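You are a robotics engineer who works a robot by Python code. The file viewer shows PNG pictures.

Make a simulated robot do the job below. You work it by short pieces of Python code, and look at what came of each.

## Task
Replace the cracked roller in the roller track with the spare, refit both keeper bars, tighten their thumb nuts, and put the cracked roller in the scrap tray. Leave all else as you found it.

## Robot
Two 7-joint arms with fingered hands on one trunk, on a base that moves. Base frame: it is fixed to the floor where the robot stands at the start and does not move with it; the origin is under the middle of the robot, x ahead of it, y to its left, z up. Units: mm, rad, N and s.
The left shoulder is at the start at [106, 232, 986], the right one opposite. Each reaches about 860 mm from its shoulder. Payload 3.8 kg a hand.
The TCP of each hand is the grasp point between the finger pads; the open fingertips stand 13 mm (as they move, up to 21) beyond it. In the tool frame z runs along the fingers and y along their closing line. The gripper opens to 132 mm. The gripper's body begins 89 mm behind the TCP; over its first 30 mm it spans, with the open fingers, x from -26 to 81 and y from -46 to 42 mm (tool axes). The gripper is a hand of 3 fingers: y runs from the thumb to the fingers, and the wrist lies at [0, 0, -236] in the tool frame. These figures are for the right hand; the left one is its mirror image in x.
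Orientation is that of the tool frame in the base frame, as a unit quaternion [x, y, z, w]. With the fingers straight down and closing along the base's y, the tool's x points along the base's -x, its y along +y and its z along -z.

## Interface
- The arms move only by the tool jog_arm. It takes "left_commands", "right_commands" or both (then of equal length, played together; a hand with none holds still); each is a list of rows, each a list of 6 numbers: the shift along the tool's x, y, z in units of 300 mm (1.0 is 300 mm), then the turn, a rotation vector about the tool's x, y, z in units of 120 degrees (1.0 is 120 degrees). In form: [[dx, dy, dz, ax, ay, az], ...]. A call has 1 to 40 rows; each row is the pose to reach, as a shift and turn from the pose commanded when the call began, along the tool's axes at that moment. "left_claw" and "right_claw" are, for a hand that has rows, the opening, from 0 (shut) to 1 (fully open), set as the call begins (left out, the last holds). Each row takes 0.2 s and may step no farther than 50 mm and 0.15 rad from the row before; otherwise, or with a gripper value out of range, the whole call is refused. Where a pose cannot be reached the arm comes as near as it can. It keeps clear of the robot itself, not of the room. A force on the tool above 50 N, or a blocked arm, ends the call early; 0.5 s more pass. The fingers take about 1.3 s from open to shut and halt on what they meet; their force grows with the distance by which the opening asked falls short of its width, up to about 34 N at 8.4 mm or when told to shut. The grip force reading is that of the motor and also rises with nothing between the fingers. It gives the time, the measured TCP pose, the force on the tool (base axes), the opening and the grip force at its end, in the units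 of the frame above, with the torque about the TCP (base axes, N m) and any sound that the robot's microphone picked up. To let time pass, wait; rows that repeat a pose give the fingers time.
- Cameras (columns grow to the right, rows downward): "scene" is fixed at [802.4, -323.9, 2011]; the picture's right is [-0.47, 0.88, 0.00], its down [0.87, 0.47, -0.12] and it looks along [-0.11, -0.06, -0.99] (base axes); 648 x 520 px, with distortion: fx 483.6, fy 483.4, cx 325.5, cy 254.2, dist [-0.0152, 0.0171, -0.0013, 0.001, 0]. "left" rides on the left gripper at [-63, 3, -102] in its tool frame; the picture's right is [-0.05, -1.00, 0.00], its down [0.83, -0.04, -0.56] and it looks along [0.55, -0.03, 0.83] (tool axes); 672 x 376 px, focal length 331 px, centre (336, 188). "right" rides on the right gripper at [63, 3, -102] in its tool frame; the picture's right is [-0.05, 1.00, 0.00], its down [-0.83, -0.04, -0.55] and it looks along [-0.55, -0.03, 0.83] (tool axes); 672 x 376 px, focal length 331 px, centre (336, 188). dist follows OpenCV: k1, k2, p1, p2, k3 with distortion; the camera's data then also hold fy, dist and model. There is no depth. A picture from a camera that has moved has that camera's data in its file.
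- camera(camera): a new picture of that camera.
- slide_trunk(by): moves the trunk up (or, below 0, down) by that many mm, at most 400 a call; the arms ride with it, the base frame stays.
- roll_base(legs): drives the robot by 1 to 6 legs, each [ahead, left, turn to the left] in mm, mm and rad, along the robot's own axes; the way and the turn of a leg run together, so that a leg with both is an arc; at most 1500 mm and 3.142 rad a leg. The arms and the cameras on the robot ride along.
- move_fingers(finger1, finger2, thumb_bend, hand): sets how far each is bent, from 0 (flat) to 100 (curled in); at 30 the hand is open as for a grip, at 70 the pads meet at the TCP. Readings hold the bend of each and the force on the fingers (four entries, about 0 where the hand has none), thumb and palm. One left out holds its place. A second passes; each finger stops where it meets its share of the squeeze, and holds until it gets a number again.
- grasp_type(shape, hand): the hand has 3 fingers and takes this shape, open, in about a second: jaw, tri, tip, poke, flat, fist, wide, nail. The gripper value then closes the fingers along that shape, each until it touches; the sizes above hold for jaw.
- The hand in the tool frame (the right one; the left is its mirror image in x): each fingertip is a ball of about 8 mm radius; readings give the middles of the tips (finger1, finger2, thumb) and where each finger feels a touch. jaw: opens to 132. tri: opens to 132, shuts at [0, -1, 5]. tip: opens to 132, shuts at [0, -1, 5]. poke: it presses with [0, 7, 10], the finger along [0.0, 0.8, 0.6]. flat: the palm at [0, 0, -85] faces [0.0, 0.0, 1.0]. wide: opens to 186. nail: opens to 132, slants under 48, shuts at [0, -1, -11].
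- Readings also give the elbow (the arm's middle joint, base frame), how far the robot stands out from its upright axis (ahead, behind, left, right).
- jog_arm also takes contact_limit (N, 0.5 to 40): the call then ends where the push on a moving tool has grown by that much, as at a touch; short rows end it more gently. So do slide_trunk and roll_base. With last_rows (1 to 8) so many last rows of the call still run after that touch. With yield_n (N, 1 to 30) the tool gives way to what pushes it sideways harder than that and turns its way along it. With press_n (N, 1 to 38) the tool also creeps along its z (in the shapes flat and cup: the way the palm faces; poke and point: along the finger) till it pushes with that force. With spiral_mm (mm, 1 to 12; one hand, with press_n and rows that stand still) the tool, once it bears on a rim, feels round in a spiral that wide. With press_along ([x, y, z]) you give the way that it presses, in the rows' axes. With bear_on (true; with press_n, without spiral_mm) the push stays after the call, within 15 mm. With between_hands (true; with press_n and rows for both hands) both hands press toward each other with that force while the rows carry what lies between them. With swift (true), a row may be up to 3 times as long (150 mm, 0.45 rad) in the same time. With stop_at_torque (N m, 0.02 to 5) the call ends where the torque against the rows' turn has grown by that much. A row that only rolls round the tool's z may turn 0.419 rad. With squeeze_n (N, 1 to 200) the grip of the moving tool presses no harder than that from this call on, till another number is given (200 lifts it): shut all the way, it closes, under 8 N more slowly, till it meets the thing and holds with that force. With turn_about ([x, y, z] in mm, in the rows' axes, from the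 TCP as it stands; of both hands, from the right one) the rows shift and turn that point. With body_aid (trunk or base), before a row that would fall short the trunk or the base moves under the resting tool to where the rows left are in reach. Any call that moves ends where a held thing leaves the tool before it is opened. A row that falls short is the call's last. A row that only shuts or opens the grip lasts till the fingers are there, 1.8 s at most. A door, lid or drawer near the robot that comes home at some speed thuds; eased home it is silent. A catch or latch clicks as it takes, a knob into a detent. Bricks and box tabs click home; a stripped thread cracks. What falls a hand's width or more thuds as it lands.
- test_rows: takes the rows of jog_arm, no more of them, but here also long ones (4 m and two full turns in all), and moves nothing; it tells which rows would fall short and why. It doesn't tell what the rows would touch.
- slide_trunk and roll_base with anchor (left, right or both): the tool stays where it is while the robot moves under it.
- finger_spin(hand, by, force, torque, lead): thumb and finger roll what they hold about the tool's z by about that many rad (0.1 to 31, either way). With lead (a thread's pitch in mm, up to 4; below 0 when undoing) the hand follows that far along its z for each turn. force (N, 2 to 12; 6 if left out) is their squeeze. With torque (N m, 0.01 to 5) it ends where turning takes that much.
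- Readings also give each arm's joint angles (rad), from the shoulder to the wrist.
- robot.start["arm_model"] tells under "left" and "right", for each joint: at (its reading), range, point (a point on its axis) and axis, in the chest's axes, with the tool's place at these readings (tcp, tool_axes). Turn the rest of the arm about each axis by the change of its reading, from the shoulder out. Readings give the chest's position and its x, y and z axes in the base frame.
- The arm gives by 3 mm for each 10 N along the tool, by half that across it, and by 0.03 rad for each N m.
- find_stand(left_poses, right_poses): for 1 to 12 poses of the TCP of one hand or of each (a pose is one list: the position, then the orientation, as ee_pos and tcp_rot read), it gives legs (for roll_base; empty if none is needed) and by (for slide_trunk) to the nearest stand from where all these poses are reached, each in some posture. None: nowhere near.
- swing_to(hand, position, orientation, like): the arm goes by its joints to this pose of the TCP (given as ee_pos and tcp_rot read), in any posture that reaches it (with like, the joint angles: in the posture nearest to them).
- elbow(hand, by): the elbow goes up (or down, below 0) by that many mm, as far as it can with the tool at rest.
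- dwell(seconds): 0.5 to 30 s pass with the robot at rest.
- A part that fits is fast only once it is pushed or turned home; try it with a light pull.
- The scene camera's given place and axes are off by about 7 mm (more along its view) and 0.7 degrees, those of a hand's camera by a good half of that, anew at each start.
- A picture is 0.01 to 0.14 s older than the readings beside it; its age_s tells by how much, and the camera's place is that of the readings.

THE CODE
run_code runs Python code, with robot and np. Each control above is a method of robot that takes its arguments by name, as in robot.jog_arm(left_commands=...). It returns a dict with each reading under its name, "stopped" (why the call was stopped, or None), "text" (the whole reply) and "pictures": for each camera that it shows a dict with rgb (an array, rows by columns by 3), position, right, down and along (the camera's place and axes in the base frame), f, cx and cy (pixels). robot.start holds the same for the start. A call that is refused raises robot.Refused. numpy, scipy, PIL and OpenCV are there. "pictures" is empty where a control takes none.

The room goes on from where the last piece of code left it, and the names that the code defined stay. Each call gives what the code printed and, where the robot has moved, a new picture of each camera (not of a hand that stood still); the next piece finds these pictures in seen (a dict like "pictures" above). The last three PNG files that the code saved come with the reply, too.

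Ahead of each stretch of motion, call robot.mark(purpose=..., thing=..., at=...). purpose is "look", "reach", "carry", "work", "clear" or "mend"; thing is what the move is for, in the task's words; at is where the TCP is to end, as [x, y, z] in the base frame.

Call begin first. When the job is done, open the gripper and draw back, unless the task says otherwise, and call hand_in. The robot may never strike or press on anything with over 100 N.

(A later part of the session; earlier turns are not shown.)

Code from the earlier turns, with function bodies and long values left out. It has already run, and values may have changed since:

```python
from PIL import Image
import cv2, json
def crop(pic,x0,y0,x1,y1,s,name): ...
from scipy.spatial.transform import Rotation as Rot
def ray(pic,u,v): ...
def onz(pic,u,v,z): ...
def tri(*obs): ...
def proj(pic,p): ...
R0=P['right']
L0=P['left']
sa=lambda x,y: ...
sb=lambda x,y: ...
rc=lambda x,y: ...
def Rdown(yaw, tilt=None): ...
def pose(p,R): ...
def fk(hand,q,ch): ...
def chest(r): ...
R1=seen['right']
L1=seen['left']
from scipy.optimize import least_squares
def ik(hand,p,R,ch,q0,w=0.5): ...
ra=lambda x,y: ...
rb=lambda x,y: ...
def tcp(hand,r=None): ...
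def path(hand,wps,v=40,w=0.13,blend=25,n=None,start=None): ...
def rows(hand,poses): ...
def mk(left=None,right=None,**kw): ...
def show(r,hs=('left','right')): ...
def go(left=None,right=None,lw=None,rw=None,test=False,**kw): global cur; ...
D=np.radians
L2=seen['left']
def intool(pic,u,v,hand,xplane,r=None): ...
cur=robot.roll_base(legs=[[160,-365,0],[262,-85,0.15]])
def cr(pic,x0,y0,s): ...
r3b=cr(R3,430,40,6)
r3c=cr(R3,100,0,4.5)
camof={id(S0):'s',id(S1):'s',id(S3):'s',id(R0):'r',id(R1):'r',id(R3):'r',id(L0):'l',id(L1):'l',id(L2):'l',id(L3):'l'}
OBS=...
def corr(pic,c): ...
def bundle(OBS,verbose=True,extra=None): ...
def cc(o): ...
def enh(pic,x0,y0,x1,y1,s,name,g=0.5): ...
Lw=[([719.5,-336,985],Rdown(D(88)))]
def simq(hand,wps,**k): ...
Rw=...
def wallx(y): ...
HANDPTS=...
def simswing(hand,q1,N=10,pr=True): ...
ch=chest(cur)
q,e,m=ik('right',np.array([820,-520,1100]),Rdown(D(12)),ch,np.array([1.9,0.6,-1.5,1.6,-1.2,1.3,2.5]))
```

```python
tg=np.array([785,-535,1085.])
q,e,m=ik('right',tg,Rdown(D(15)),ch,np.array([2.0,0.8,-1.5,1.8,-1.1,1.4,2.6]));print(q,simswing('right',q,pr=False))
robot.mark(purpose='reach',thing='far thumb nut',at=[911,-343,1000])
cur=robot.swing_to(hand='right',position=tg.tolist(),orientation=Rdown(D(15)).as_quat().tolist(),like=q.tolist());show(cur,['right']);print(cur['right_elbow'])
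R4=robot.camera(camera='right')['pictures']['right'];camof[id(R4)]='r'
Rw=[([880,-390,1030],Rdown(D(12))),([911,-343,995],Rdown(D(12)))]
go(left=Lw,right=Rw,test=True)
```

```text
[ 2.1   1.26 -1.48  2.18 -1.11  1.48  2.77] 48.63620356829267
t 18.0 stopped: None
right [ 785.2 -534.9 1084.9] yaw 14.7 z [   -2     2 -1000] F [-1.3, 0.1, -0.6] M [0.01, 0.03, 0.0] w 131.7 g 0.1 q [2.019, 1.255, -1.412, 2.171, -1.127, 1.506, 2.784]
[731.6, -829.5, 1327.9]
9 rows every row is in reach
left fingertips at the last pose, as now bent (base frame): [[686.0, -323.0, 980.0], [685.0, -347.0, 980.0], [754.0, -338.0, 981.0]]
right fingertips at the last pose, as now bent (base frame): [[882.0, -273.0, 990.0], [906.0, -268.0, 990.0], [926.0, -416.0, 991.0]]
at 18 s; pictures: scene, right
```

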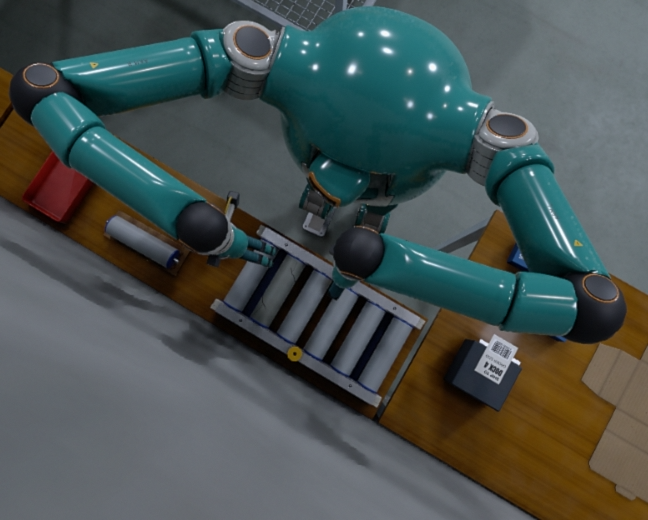

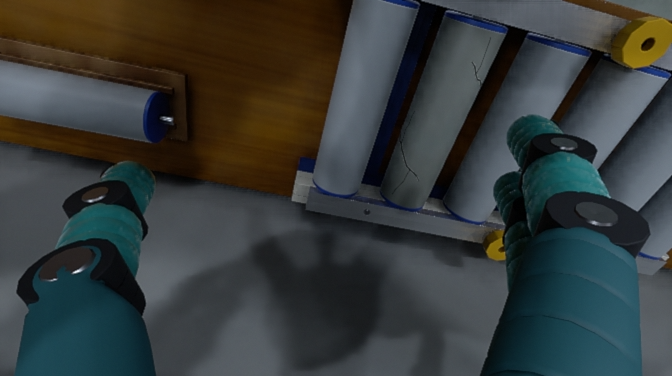

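```python
r4=cur
robot.mark(purpose='reach',thing='thumb nuts',at=[911,-343,995])
r=go(left=Lw,right=Rw,rw=50,blend=60)
R5=r['pictures']['right'];L5=r['pictures']['left'];r5=r;camof[id(R5)]='r';camof[id(L5)]='l'
crop(R4,0,0,672,290,2.2,'a.png');crop(R5,0,0,672,376,2.2,'b.png');crop(L5,0,0,672,376,2.2,'c.png')
```

```text
t 20.2 stopped: None
left [ 718.7 -335.7  984.3] yaw 87.7 z [    3     0 -1000] F [0.5, -0.3, -0.6] M [0.02, 0.02, -0.02] w 51.5 g 0.1 q [2.054, 0.845, -1.613, 2.218, -1.326, 1.215, 1.536]
right [ 912.5 -341.4  994.4] yaw 12.5 z [    0     0 -1000] F [-0.3, 0.3, -0.9] M [-0.01, -0.02, 0.0] w 48.4 g 0.1 q [1.941, 0.536, -1.534, 1.326, -1.279, 1.428, 2.655]
  > left joints allow a turn about the tool's z of: [4.538, -2.618]
  > right joints allow a turn about the tool's z of: [0.349, -5.585]
Traceback (most recent call last):
  File "code18", line 5, in <module>
    R5=r['pictures']['right'];L5=r['pictures']['left'];r5=r;camof[id(R5)]='r';camof[id(L5)]='l'
       ~~~~~~~~~~~~~^^^^^^^^^
KeyError: 'right'
at 20 s; pictures: scene, right, left
```

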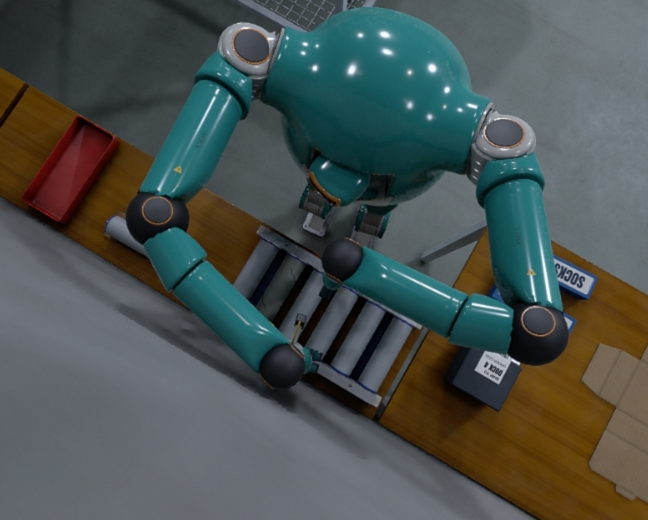

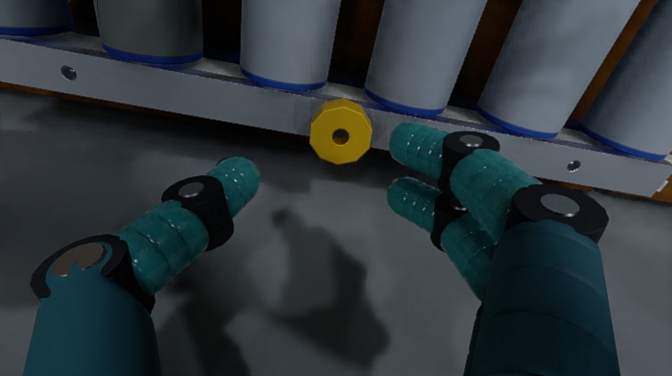

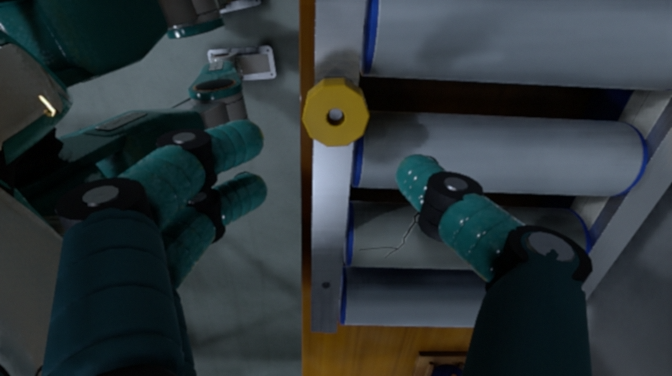

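```python
R5=seen['right'];L5=seen['left'];r5=cur;camof[id(R5)]='r';camof[id(L5)]='l'
crop(R4,120,0,672,280,2.6,'a.png');crop(R5,0,20,672,220,2.3,'b.png');crop(L5,280,50,440,350,4,'c.png')
print(cur['right_fingertips'],cur['left_fingertips'])
```

```text
[[11.8, 32.1, 5.5], [-11.7, 32.4, 4.6], [-0.3, -33.1, 3.9]] [[-12.2, 34.7, 4.6], [12.1, 34.7, 5.3], [0.7, -34.6, 4.4]]
at 20 s; pictures: a.png, b.png, c.png
```

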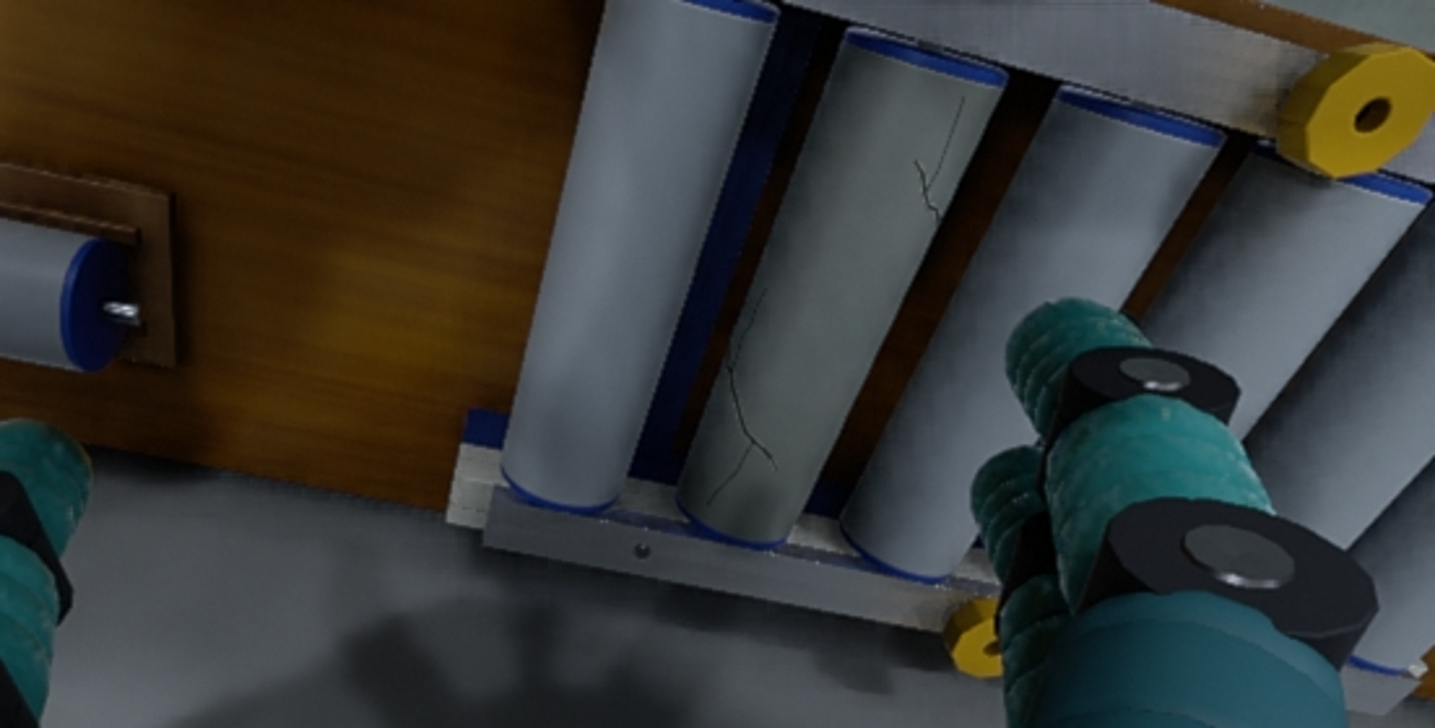

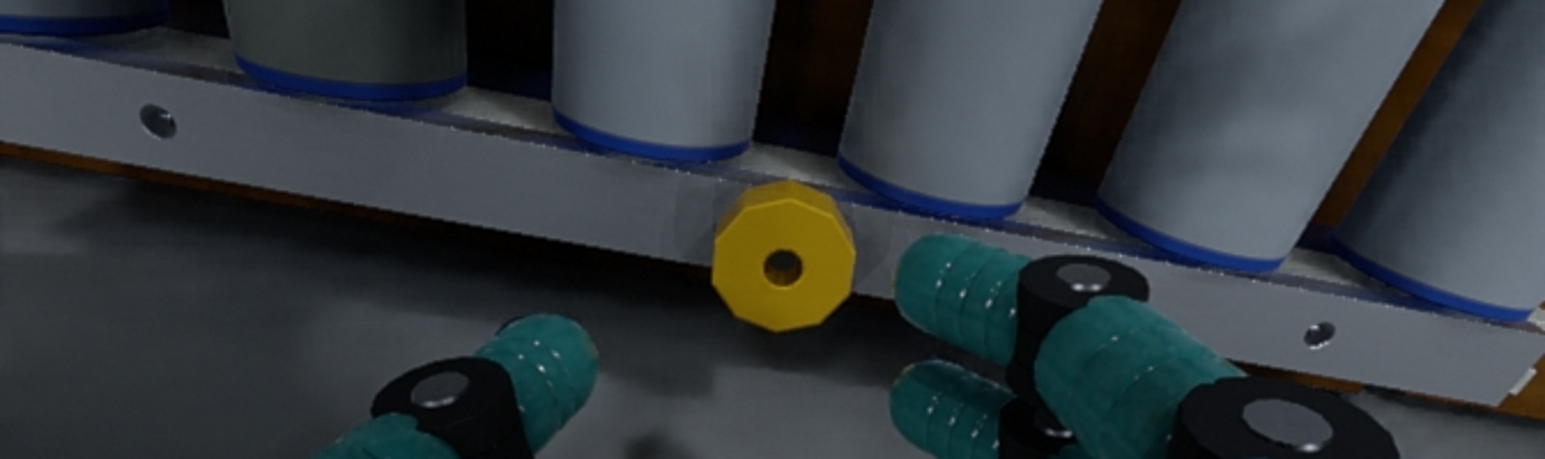

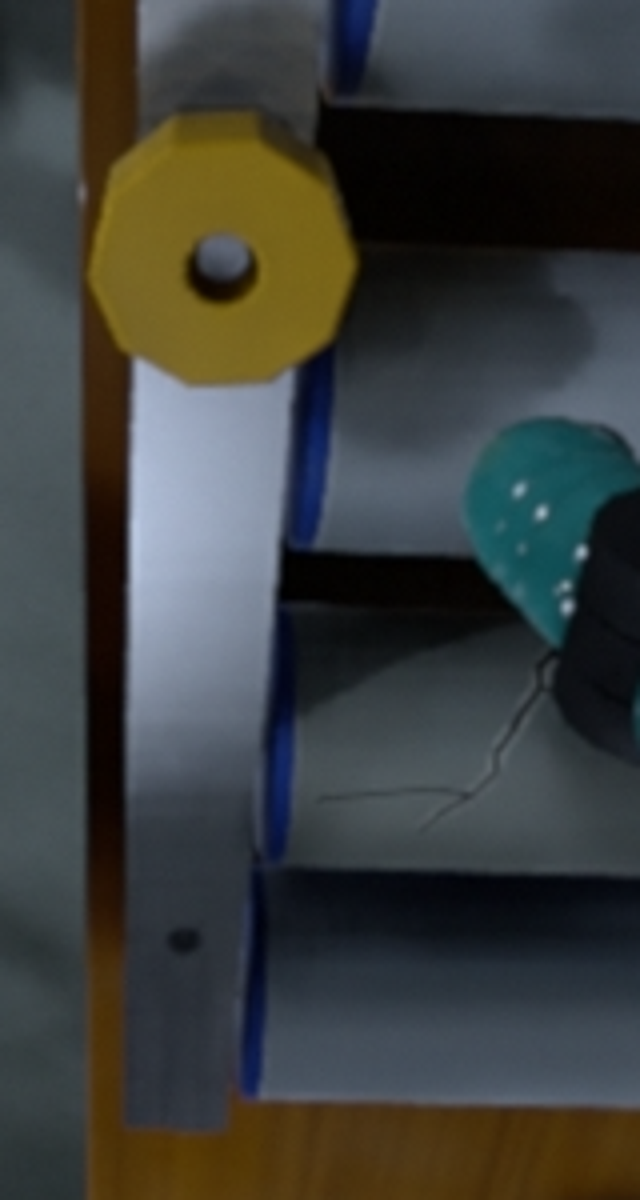

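```python
r4a=cr(R4,120,0,2.6);r5b=cr(R5,0,20,2.3);l5=cr(L5,280,50,4)
OBS['nutN']+=[r4a(1372,115),l5(223,268)]
OBS['nutF']+=[r5b(783,268)]
OBS['pinFR']+=[r4a(642,551),r5b(158,121)]
OBS['pinFL']+=[r5b(1319,334)]
OBS['pinNR']+=[l5(184,940)]
OBS['axleL']+=[r4a(137,316)]
OBS['cradleNL']+=[r4a(170,194)]
CAL,PT=bundle(OBS)
from PIL import ImageDraw
def overlay(pic,cam,box,s,name,pts=(),balls=(),lines=(),g=None,cal=True):
    q=corr(pic,CAL[cam]) if cal else pic
    a=pic['rgb']
    if g: a=(np.clip((a/255.)**g*1.2-0.15,0,1)*255).astype(np.uint8)
    im=Image.fromarray(a).crop(box);im=im.resize((int(im.width*s),int(im.height*s)),Image.BICUBIC);d=ImageDraw.Draw(im)
    T=lambda p:tuple((proj(q,p)+.5-np.array(box[:2]))*s)
    for p in pts:
        x,y=T(p);d.line([x-5,y,x+5,y],fill='red');d.line([x,y-5,x,y+5],fill='red')
    for c,rad in balls:
        v=c-q['position'];dist=np.linalg.norm(v);v/=dist;a1=np.cross(v,[0.3,0.5,0.1]);a1/=np.linalg.norm(a1);a2=np.cross(v,a1)
        rr=rad*dist/np.sqrt(dist**2-rad**2)
        d.line([T(c+rr*(np.cos(t)*a1+np.sin(t)*a2)) for t in np.linspace(0,2*np.pi,40)],fill='red')
    for l in lines: d.line([T(p) for p in l],fill='lime')
    im.save(name)
def tips(hand,r=None):
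    r=r or cur;p,R=tcp(hand,r);return [p+R.apply(t) for t in r[hand+'_fingertips']]
overlay(R5,'r',(190,90,480,250),5,'a.png',balls=[(t,8) for t in tips('right')],g=0.6)
overlay(L5,'l',(190,90,480,250),5,'b.png',balls=[(t,8) for t in tips('left')],g=0.6)
```

```text
s [ 1.82  0.76 11.59] [-0.18  0.04 -0.36]
r [ 4.22 -8.14 -1.87] [-0.23 -0.59 -0.01]
l [-6.92  2.32 -1.86] [0.05 1.23 0.3 ]
nutN [ 716.5  -331.3   941.63] sd [2.4 2.1 2.7] [0.4, 1.0, 0.4, 0.5, 0.2, 0.9]
nutF [ 911.8  -337.44  942.32] sd [2.4 2.2 2.7] [0.3, 0.4, 0.2, 0.6, 0.6]
pinNR [ 712.48 -471.45  923.31] sd [2.6 2.3 2.5] [0.2, 0.7, 0.2, 0.6, 0.4]
pinNL [ 722.21 -191.28  922.53] sd [2.7 2.2 2.8] [0.2, 0.6, 0.7]
pinFR [ 907.95 -476.72  924.26] sd [2.5 2.3 2.6] [0.2, 0.4, 0.6, 0.3, 0.4, 0.2]
pinFL [ 916.49 -198.07  923.88] sd [2.5 2.3 2.8] [0.3, 0.4, 0.2]
axleL [ 863.7  -673.18  892.72] sd [2.7 2.3 2.6] [0.4, 1.0, 0.3, 0.5, 1.4]
axleR [ 861.13 -868.29  895.75] sd [2.9 2.6 4.9] [0.4, 0.3]
cradleNL [ 828.62 -670.83  862.41] sd [2.6 2.3 2.6] [0.8, 0.3, 0.4, 0.2, 0.2]
cradleNR [ 826.77 -871.04  862.67] sd [2.8 2.4 3. ] [0.2, 0.3, 0.1]
trayFL [ 917.24 -963.74  893.66] sd [3.1 3.1 5.6] [0.2, 0.2]
trayFR [  912.29 -1068.65   898.23] sd [3.4 4.4 7.1] [0.2, 0.2]
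at 20 s; pictures: a.png, b.png
```

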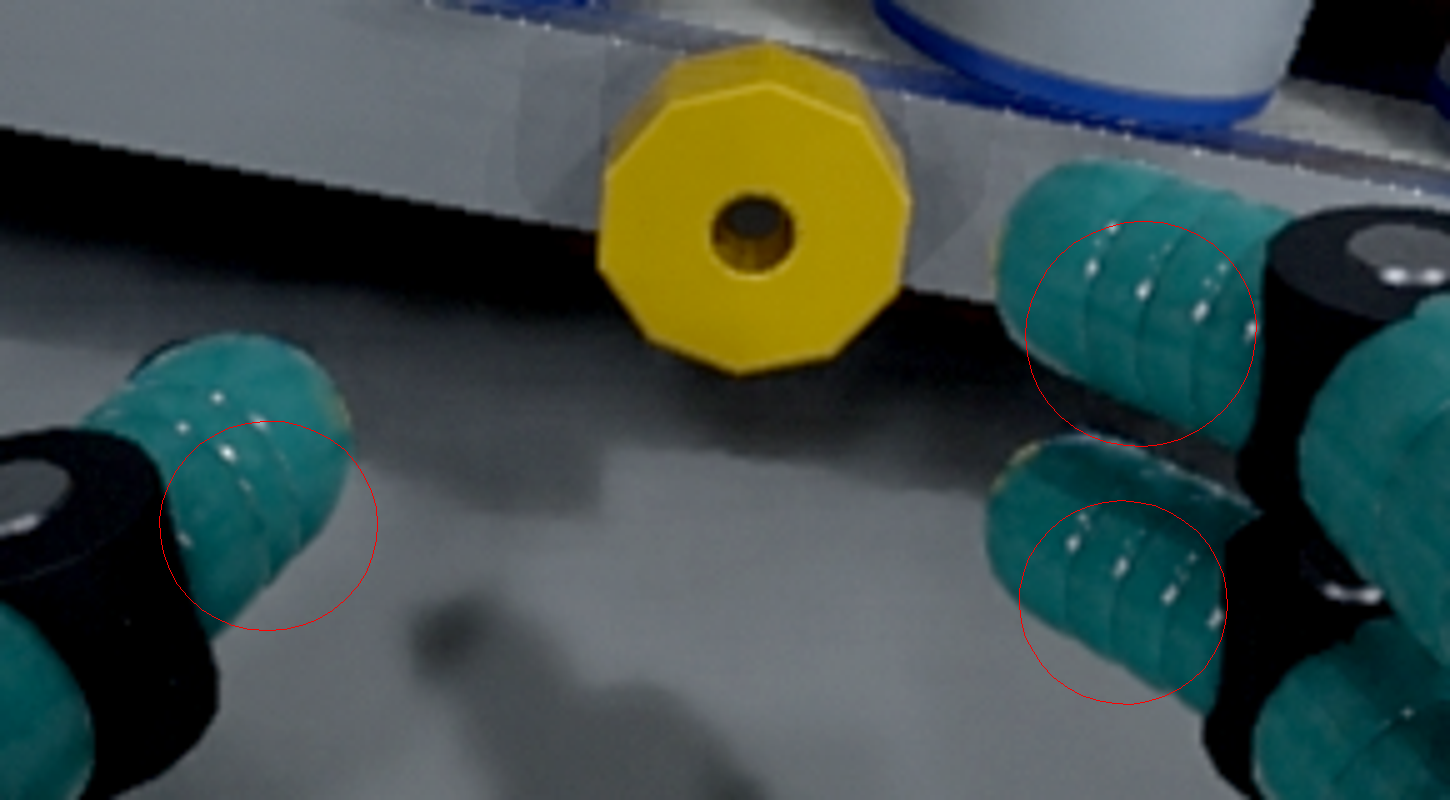

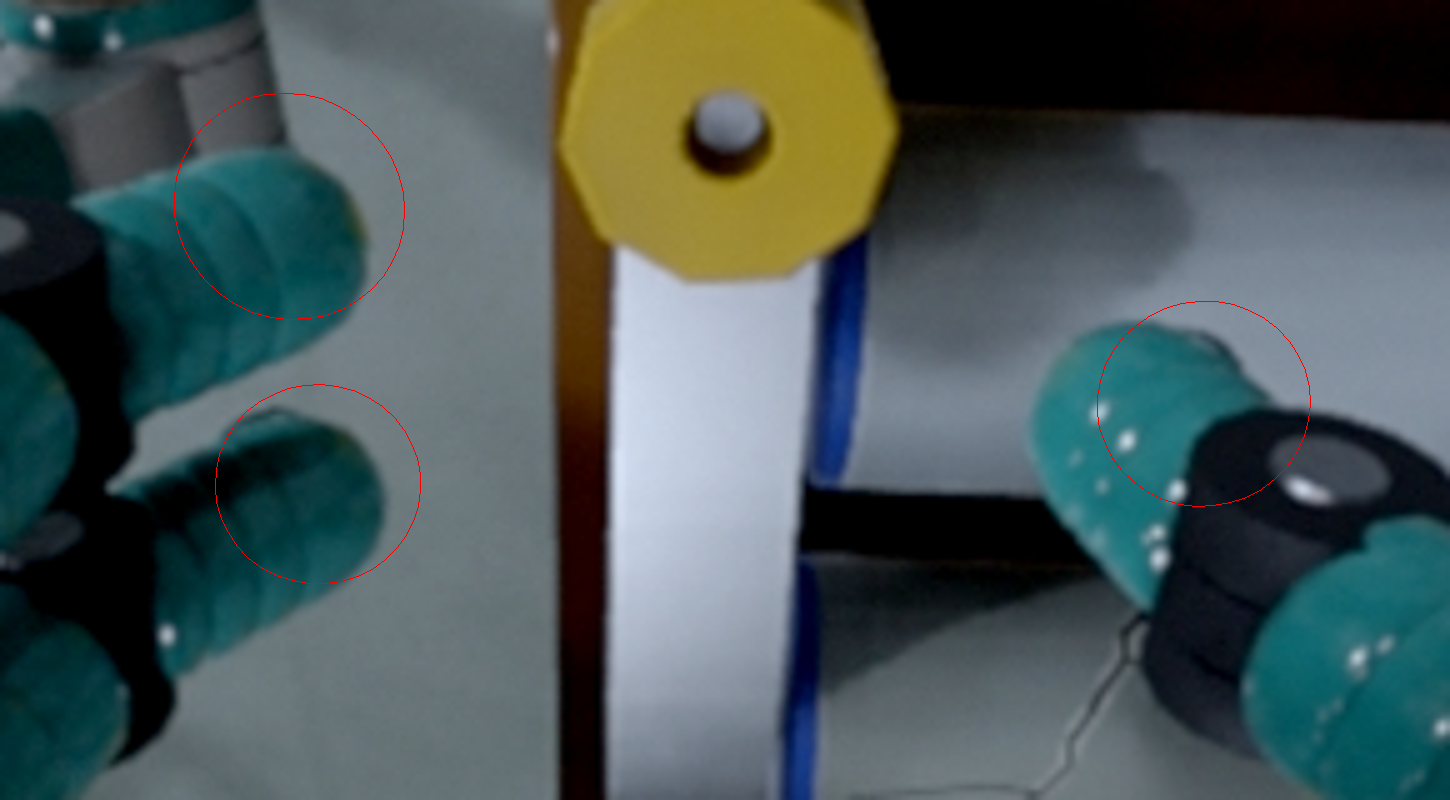

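```python
ta=cr(R5,190,90,5);tb=cr(L5,190,90,5)
tr=tips('right',r5);tl=tips('left',r5)
KNOWN=[(tr[0],ta(1108,270)),(tr[1],ta(1089,535)),(tr[2],ta(247,437)),(tl[0],tb(253,260)),(tl[1],tb(281,510)),(tl[2],tb(1136,425))]
PRE={id(x) for x in (R0,R1,L0,L1,L2)}
def bundle(OBS,verbose=True,pn=0.5,rn=0.001):
    names=list(OBS);X0=np.array([tri(*OBS[n])[0] for n in names])
    sig={'s':np.r_[8,8,10,[0.012]*3],'r':np.r_[3,3,3,[0.006]*3],'l':np.r_[3,3,3,[0.006]*3]}
    pics={id(o[0]):o[0] for n in names for o in OBS[n] if camof[id(o[0])]!='s'};ids=list(pics)
    n0=22+6*len(ids)
    def un(x): return {k:x[6*i:6*i+6]*sig[k] for i,k in enumerate('srl')},x[18:22]*[8,8,3,0.008],x[22:n0].reshape(-1,6)*([pn]*3+[rn]*3),x[n0:].reshape(-1,3)
    def f(x):
        C,dr,pp,X=un(x);res=[x[:n0]];cache={}
        Rd=Rot.from_euler('z',dr[3]).as_matrix()
        for n,p in zip(names,X):
            for pic,u,v in OBS[n]:
                i=id(pic)
                if i not in cache: cache[i]=corr(pic,C[camof[i]]+(pp[ids.index(i)] if i in ids else 0))
                q=cache[i];pq=Rd@(p-[800,-400,0])+[800,-400,0]+dr[:3] if i in PRE else p
                res.append((proj(q,pq)-[u,v])/0.4)
        for p,(pic,u,v) in KNOWN:
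            res.append((proj(corr(pic,C[camof[id(pic)]]),p)-[u,v])/2.0)
        return np.concatenate(res)
    s=least_squares(f,np.r_[np.zeros(n0),X0.ravel()],loss='soft_l1',f_scale=2)
    C,dr,pp,X=un(s.x);cov=np.linalg.inv(s.jac.T@s.jac);sd=np.sqrt(np.diag(cov))[n0:].reshape(-1,3)
    if verbose:
        for k in C: print(k,C[k][:3],np.degrees(C[k][3:]))
        print('drive',dr[:3],np.degrees(dr[3]),'cost',s.cost,'tips',s.fun[-2*len(KNOWN):]*2)
        print('pose',np.round(pp[:,:3],1).tolist())
        for n,p,e in zip(names,X,sd): print(n,p,'sd',np.round(e,1))
    return C,dict(zip(names,X))
CAL,PT=bundle(OBS)
```

```text
s [4.15 1.15 6.15] [-0.4  -0.02 -0.32]
r [ 6.61 -2.81 -2.  ] [-0.23 -0.67  0.05]
l [-1.88  0.07 -6.62] [-0.06  0.9   0.37]
drive [ 1.35 -2.97  0.37] -0.10317628842443373 cost 27.777774867266633 tips [-0.07 -1.97  1.01 -0.1  -0.93  3.93 -0.73 -2.66  0.21 -0.12 -0.7   1.32]
pose [[0.3, -0.0, -0.2], [-0.3, 0.0, 0.2], [0.6, 0.1, -0.2], [-0.2, -0.2, 0.1], [-0.4, 0.1, 0.1], [0.0, 0.1, -0.0], [0.3, -0.1, 0.0]]
nutN [ 720.58 -327.57  943.36] sd [0.6 0.6 1.2]
nutF [ 916.47 -334.24  943.99] sd [0.8 0.6 1.3]
pinNR [ 715.75 -467.74  926.04] sd [0.8 0.9 1.1]
pinNL [ 725.78 -187.08  924.75] sd [1.2 1.  1.7]
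pinFR [ 912.03 -474.12  926.46] sd [0.9 0.7 1.1]
pinFL [ 920.87 -194.15  925.85] sd [0.9 1.2 1.6]
axleL [ 868.01 -670.65  894.9 ] sd [1.2 0.9 1.4]
axleR [ 865.08 -865.8   898.87] sd [1.8 1.5 4.3]
cradleNL [ 832.61 -668.33  864.58] sd [1.3 0.9 1.4]
cradleNR [ 830.88 -868.81  864.72] sd [1.7 1.2 2.3]
trayFL [ 921.18 -961.49  896.71] sd [2.4 2.3 5.1]
trayFR [  916.11 -1066.55   901.17] sd [2.8 4.  6.7]
at 20 s; pictures: none, as the robot has not moved
```

```python
robot.mark(purpose='reach',thing='thumb nuts',at=[916.5,-334.2,943])
r=go(left=[([720.6,-327.8,965],Rdown(D(88))),([720.6,-327.8,942.5],None)],right=[([916.3,-334.3,970],Rdown(D(12))),([916.3,-334.3,943],None)],v=15,blend=10,contact_limit=8,hold=1)
def snap(cam):
    p=robot.camera(camera=cam)['pictures'][cam];camof[id(p)]=cam[0];KEEP.append(p);return p
KEEP=[]
R6=snap('right');L6=snap('left');r6=cur
def circ(c,rad,n=40,ax=None): return [np.array(c)+rad*np.array([np.cos(t),np.sin(t),0]) for t in np.linspace(0,2*np.pi,n)]
overlay(R6,'r',(190,90,480,270),4.5,'a.png',balls=[(t,8) for t in tips('right')],g=0.6,lines=[circ(PT['nutF'],16)],pts=[PT['nutF']])
overlay(L6,'l',(190,90,480,270),4.5,'b.png',balls=[(t,8) for t in tips('left')],g=0.6,lines=[circ(PT['nutN'],16)],pts=[PT['nutN']])
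```

```text
t 22.6 stopped: None
left [ 719.7 -327.8  944.6] yaw 88.5 z [    0     0 -1000] F [0.2, 0.2, 0.1] M [0.02, 0.01, -0.01] w 51.5 g 0.0 q [2.004, 0.827, -1.691, 2.234, -1.44, 1.152, 1.576]
right [ 913.6 -335.2  943. ] yaw 11.9 z [    0     2 -1000] F [-0.2, 0.1, 0.2] M [0.02, -0.01, 0.0] w 49.8 g 0.1 q [1.88, 0.494, -1.573, 1.314, -1.337, 1.353, 2.676]
  > left joints allow a turn about the tool's z of: [4.538, -1.396]
  > right joints allow a turn about the tool's z of: [0.349, -5.585]
at 23 s; pictures: scene, right, left, a.png, b.png
```

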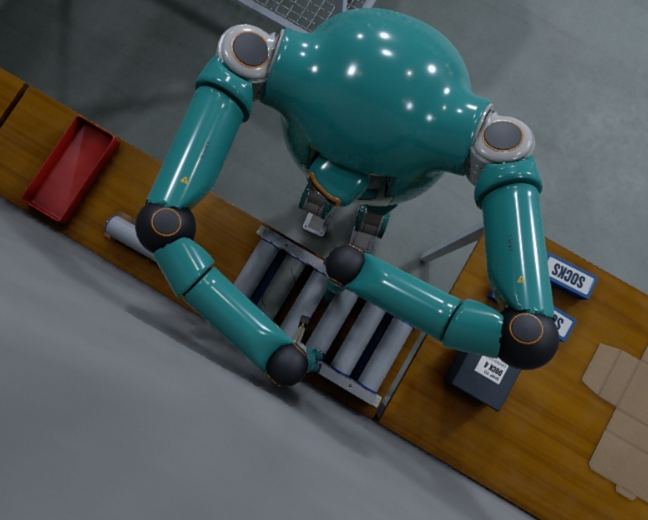

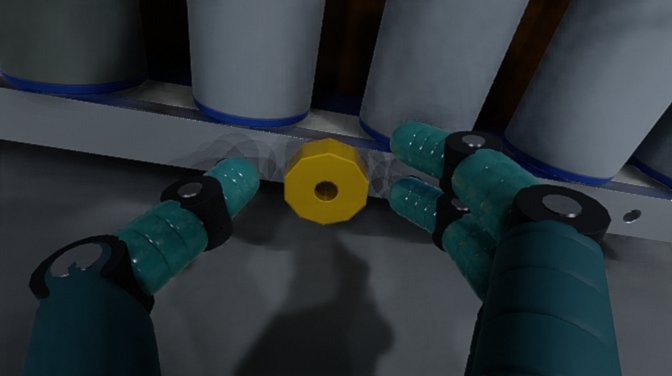

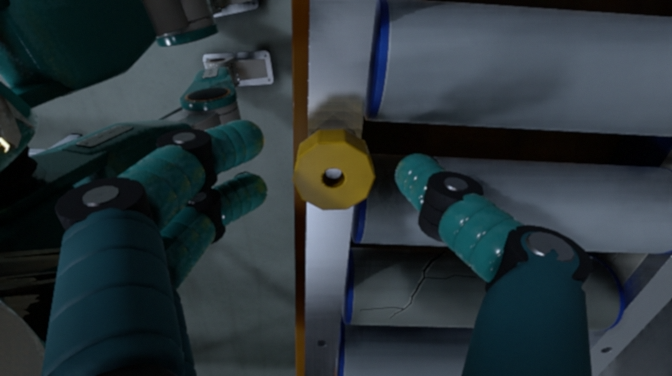

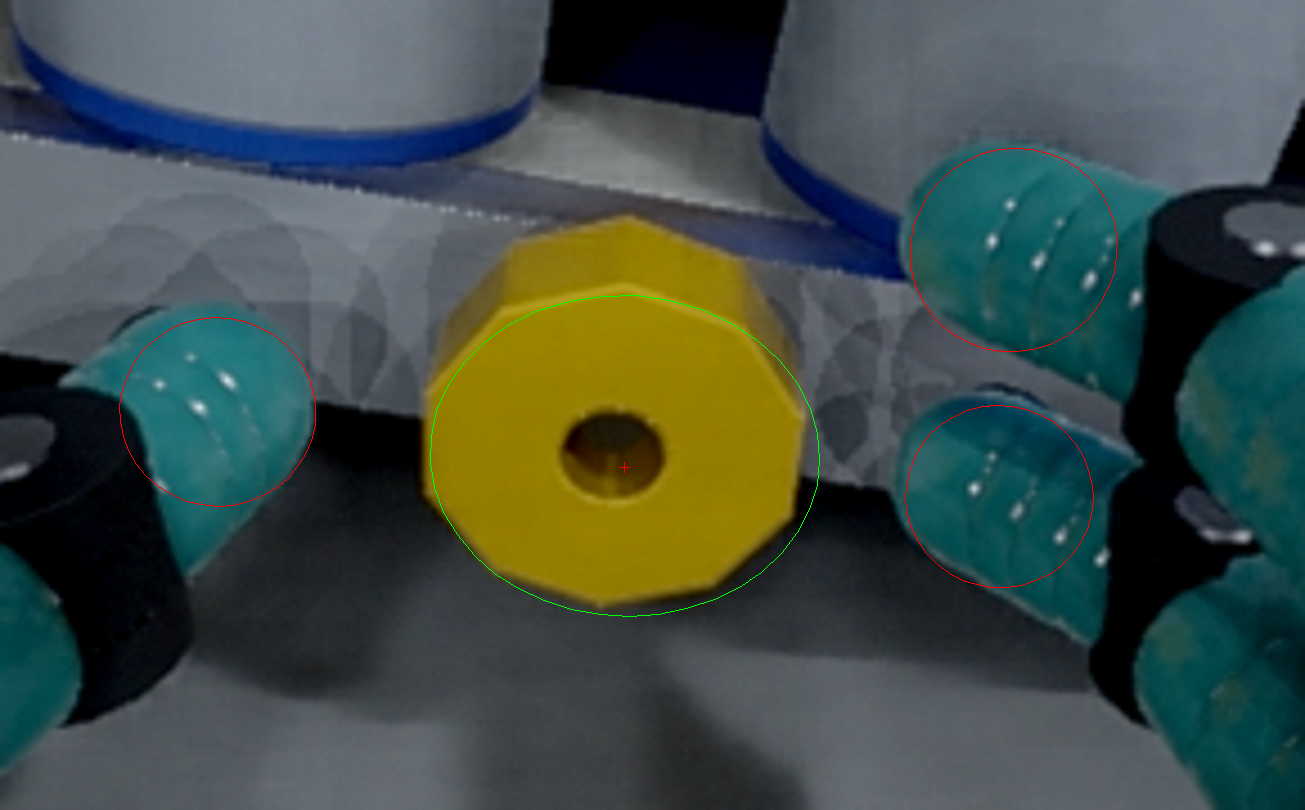

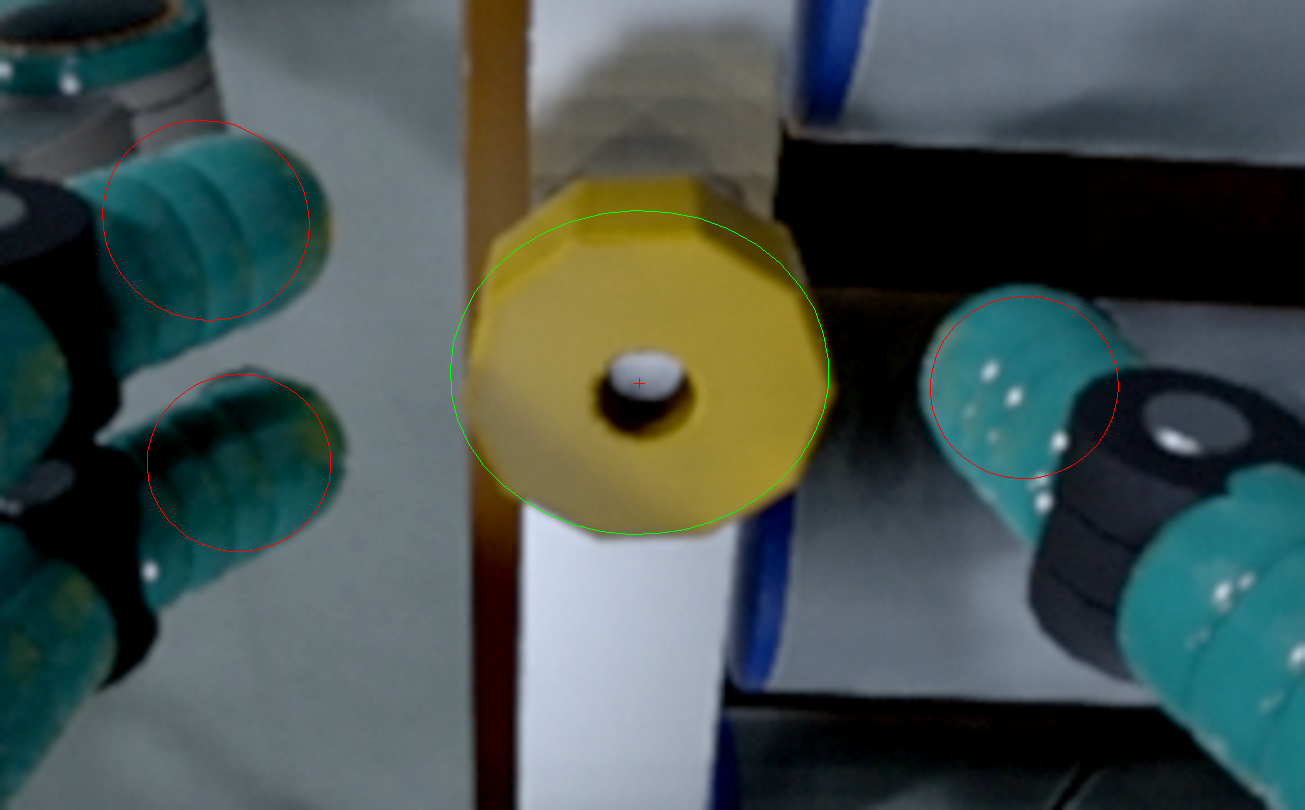

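```python
r6a=cr(R6,190,90,4.5);l6a=cr(L6,190,90,4.5)
OBS['nutF']+=[r6a(612,455)];OBS['nutN']+=[l6a(646,395)]
OBS['pinFL']+=[(R6,631.7,215.5)];OBS['pinNR']+=[(L6,322.3,342.6)];OBS['pinFR']+=[(L6,606,349.5)]
CAL,PT=bundle(OBS)
def CP(pic): return corr(pic,CAL[camof[id(pic)]])
# nut thickness
for z in (934,932,930,928):
    print(z,onz(CP(R6),*r6a(625,216)[1:],z),onz(CP(R6),*r6a(622,285)[1:],PT['nutF'][2]),'|',onz(CP(L6),*l6a(640,177)[1:],z),onz(CP(L6),*l6a(640,240)[1:],PT['nutN'][2]))
```

```text
s [4.96 2.05 7.12] [-0.34 -0.09 -0.29]
r [ 6.76 -2.58 -2.19] [-0.17 -0.76  0.03]
l [-1.98 -0.35 -6.09] [-0.2   0.89  0.35]
drive [ 0.88 -2.98  0.33] -0.09440188411171906 cost 34.836500590406146 tips [-0.09 -2.23  1.04 -0.37 -0.63  3.6  -0.79 -2.62  0.2   0.05 -0.03  1.53]
pose [[0.3, -0.1, -0.2], [-0.3, 0.1, 0.2], [0.8, 0.1, -0.1], [-0.3, -0.3, 0.1], [-0.2, 0.4, 0.3], [-0.4, -0.4, -0.3], [0.1, 0.1, -0.0], [-0.1, -0.4, -0.2], [0.4, 0.5, 0.2]]
nutN [ 720.58 -328.08  943.38] sd [0.5 0.6 1. ]
nutF [ 916.31 -334.91  943.68] sd [0.8 0.5 1.2]
pinNR [ 716.22 -468.47  925.68] sd [0.7 0.8 1. ]
pinNL [ 725.8  -187.82  924.61] sd [1.1 0.9 1.6]
pinFR [ 911.59 -474.8   926.9 ] sd [0.8 0.7 1. ]
pinFL [ 920.44 -195.09  926.22] sd [0.8 1.  1.3]
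axleL [ 867.75 -671.22  895.2 ] sd [1.2 0.8 1.3]
axleR [ 864.78 -866.37  899.08] sd [1.8 1.5 4.3]
cradleNL [ 832.34 -668.93  864.9 ] sd [1.2 0.9 1.3]
cradleNR [ 830.5  -869.35  865.29] sd [1.7 1.2 2.2]
trayFL [ 920.86 -962.14  896.94] sd [2.3 2.3 5.1]
trayFR [  915.79 -1067.31   901.39] sd [2.7 4.  6.7]
934 [ 898.86 -336.95  934.  ] [ 900.05 -336.75  943.68] | [ 720.23 -312.84  934.  ] [ 720.19 -314.08  943.38]
932 [ 899.8  -336.88  932.  ] [ 900.05 -336.75  943.68] | [ 720.26 -313.72  932.  ] [ 720.19 -314.08  943.38]
930 [ 900.74 -336.8   930.  ] [ 900.05 -336.75  943.68] | [ 720.3  -314.61  930.  ] [ 720.19 -314.08  943.38]
928 [ 901.68 -336.73  928.  ] [ 900.05 -336.75  943.68] | [ 720.33 -315.49  928.  ] [ 720.19 -314.08  943.38]
at 23 s; pictures: none, as the robot has not moved
```

```python
robot.mark(purpose='work',thing='near thumb nut',at=[720.6,-328.1,943])
r=go(left=[([720.6,-328.1,943],Rdown(D(88)))],right=[([916.2,-334.9,943],Rdown(D(12)))],lw=42,rw=42,n=2)
cur=robot.finger_spin(hand='left',by=-6.3,force=8,lead=-1.25);print(cur['text'])
L7=snap('left');r7=cur
overlay(L7,'l',(190,90,480,270),4.5,'b.png',balls=[(t,8) for t in tips('left')],g=0.6,lines=[circ(PT['nutN'],16)],pts=[PT['nutN']])
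```

```text
t 23.6 stopped: None
left [ 720.8 -328.9  941.2] yaw 87.9 z [    0     0 -1000] F [-0.1, 0.0, 0.0] M [0.02, -0.02, -0.04] w 39.6 g 0.0 q [2.002, 0.827, -1.693, 2.234, -1.443, 1.152, 1.567]
right [ 917.1 -335.1  943.2] yaw 11.8 z [    7    -5 -1000] F [0.1, 0.0, 0.4] M [0.01, 0.01, -0.03] w 39.8 g 0.1 q [1.883, 0.487, -1.574, 1.297, -1.337, 1.361, 2.669]
  > left joints allow a turn about the tool's z of: [4.538, -1.396]
  > right joints allow a turn about the tool's z of: [0.349, -5.585]
clock: 56.5
left_ee_pos: [721.0, -327.9, 944.0]
left_tcp_rot: [-0.697, 0.717, 0.002, -0.004]
left_ft_force: [-0.2, -0.8, -0.2]
left_mean force: [-0.03, -0.18, -0.12]
left_moment: [-0.01, 0.0, 0.02]
left_width: 34.5
left_gripper_force: 0.0
left_shape: tip
left_bend: [59.0, 59.0, 59.0]
left_finger forces: [0.1, 0.0, 0.0, 0.1, 0.1, 0.1]
left_fingertips: [[-12.0, 25.9, 5.6], [12.5, 26.6, 5.5], [0.2, -27.6, 4.3]]
left_joint angles: [1.723, 0.82, -1.388, 2.225, -1.529, 1.426, 1.59]
left_elbow: [709.8, -34.2, 1220.1]
right_ee_pos: [917.1, -335.1, 943.0]
right_tcp_rot: [-0.103, 0.995, -0.004, 0.002]
right_ft_force: [-0.3, -0.3, -0.2]
right_mean force: [-0.08, 0.14, 0.11]
right_moment: [0.01, 0.0, 0.0]
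right_width: 41.2
right_gripper_force: 0.1
right_shape: tip
right_bend: [57.0, 57.0, 58.0]
right_finger forces: [0.0, 0.0, 0.0, 0.1, 0.0, 0.0]
right_fingertips: [[11.7, 28.9, 5.4], [-11.3, 29.6, 5.0], [0.0, -29.3, 3.8]]
right_joint angles: [1.883, 0.487, -1.574, 1.297, -1.337, 1.36, 2.669]
right_elbow: [809.3, -606.5, 1239.4]
trunk travel left (down, up): [-469.0, 13.0]
robot x, y, heading: [422.8, -426.0, 0.146]
stands out: [549.0, 280.0, 412.0, 314.0]
chest position: [416.8, -428.7, 1173.7]
chest axes: [[0.9729, 0.1424, -0.1822], [-0.1448, 0.9895, 0.0], [0.1803, 0.0264, 0.9833]]
fingers rolled: -6.301
strokes: 3
at 57 s; pictures: scene, right, left, b.png
```

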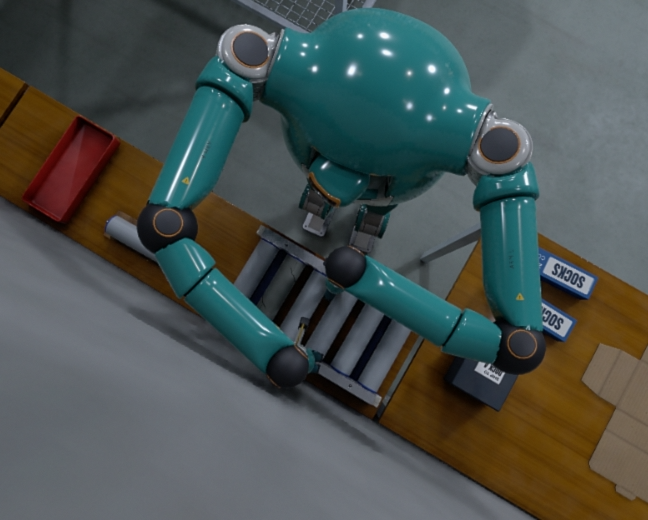

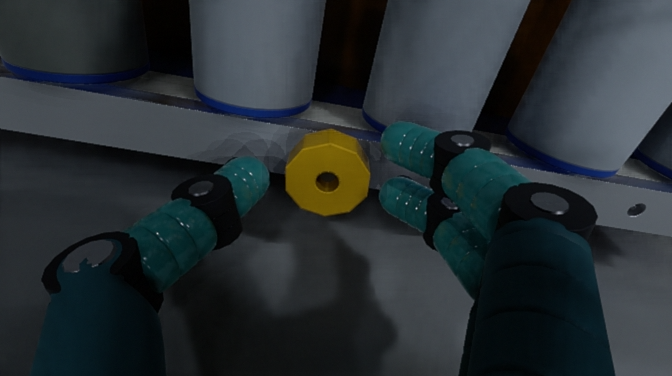

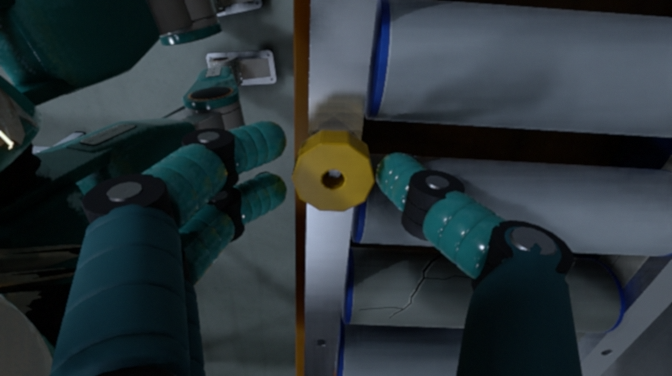

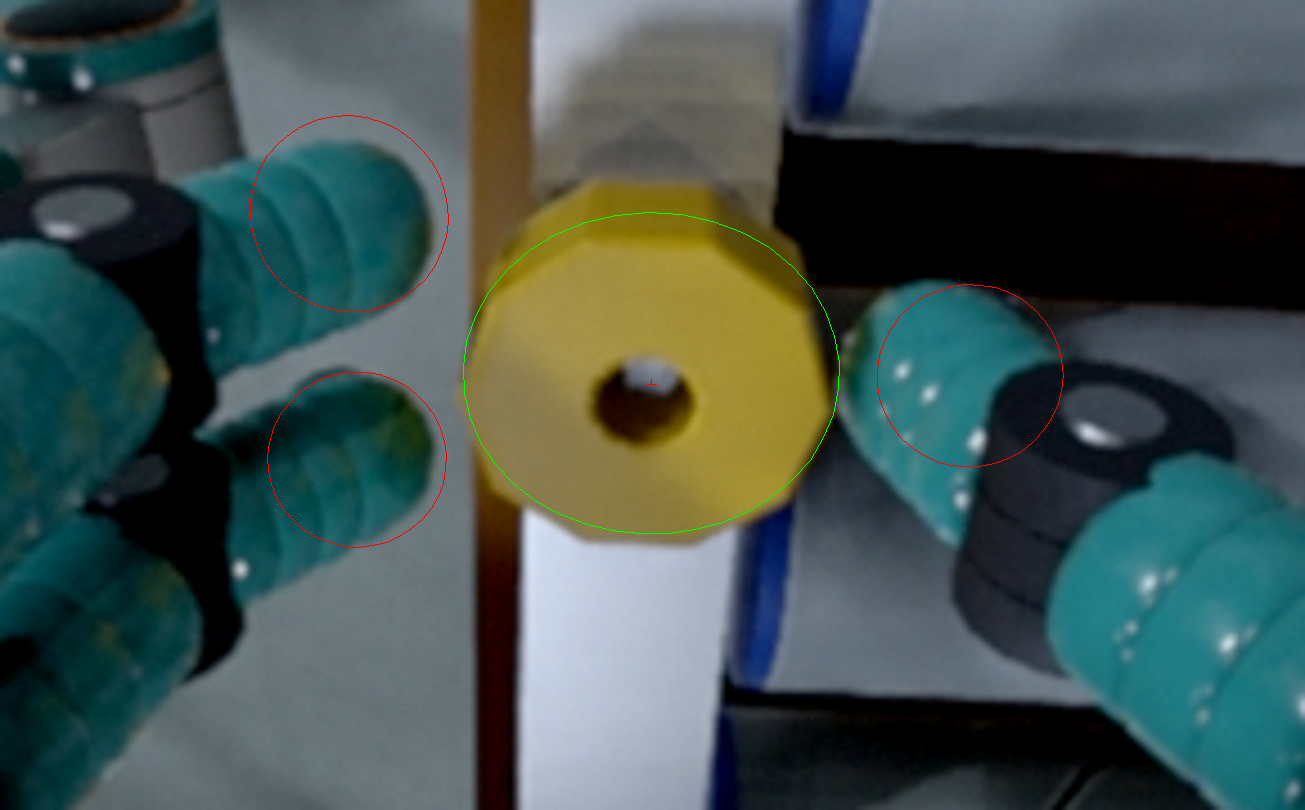

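```python
def shift(a,b,box):
    x0,y0,x1,y1=box
    A=cv2.cvtColor(a['rgb'],cv2.COLOR_RGB2GRAY).astype(np.float32);B=cv2.cvtColor(b['rgb'],cv2.COLOR_RGB2GRAY).astype(np.float32)
    W=np.array([[1,0,x0],[0,1,y0]],np.float32)
    cc_,W=cv2.findTransformECC(A[y0:y1,x0:x1],B,W,cv2.MOTION_TRANSLATION,(3,100,1e-6),None,3)
    return W[:,2]-[x0,y0],round(cc_,3)
print('bg',shift(L6,L7,(350,20,460,140)),shift(L6,L7,(300,215,385,360)))
def knob(pic,box=(260,100,410,260)):
    a=pic['rgb'].astype(float);m=((a[...,0]-a[...,2])>35)&(a[...,1]>0.72*a[...,0])
    M=np.zeros_like(m);M[box[1]:box[3],box[0]:box[2]]=1;m&=M
    n,lab,st,ce=cv2.connectedComponentsWithStats(m.astype(np.uint8));i=1+np.argmax(st[1:,4])
    c=cv2.findContours((lab==i).astype(np.uint8),cv2.RETR_EXTERNAL,cv2.CHAIN_APPROX_NONE)[0][0];mo=cv2.moments(c)
    return np.array([mo['m10']/mo['m00'],mo['m01']/mo['m00']]),mo['m00']
print(knob(L6),knob(L7))
print(proj(CP(L6),PT['nutN']+[0,0,1])-proj(CP(L6),PT['nutN']))
enh(R5,0,60,160,140,8,'a.png');enh(R6,560,170,672,270,8,'b.png')
for z in (856,859,862):
    out=[]
    for o in [r4a(150,457),r4a(440,508),r3c(700,434),r3c(1430,522),r3b(1440,628),ra(50,572),sa(890,1068),sa(0,548),r5b(20,157),r5b(1420,403)]:
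        p=onz(*cc(o),z);out.append((p[0]-PT['nutF'][0])-0.0325*(p[1]-PT['nutF'][1]))
    print(z,np.round(out,1))
```

```text
bg (array([ 0.67, -0.98]), 0.991) (array([-0.1 , -0.43]), 0.998)
(array([332.04, 169.22]), 5037.5) (array([331.84, 169.74]), 5231.0)
[0.02 1.4 ]
856 [52.9 49.8 48.3 49.5 48.1 56.2 45.  51.  49.8 48.8]
859 [50.7 47.6 47.2 48.4 47.1 52.6 44.5 50.6 48.3 47.3]
862 [48.5 45.4 46.2 47.3 46.  48.9 44.1 50.1 46.8 45.8]
at 57 s; pictures: a.png, b.png
```

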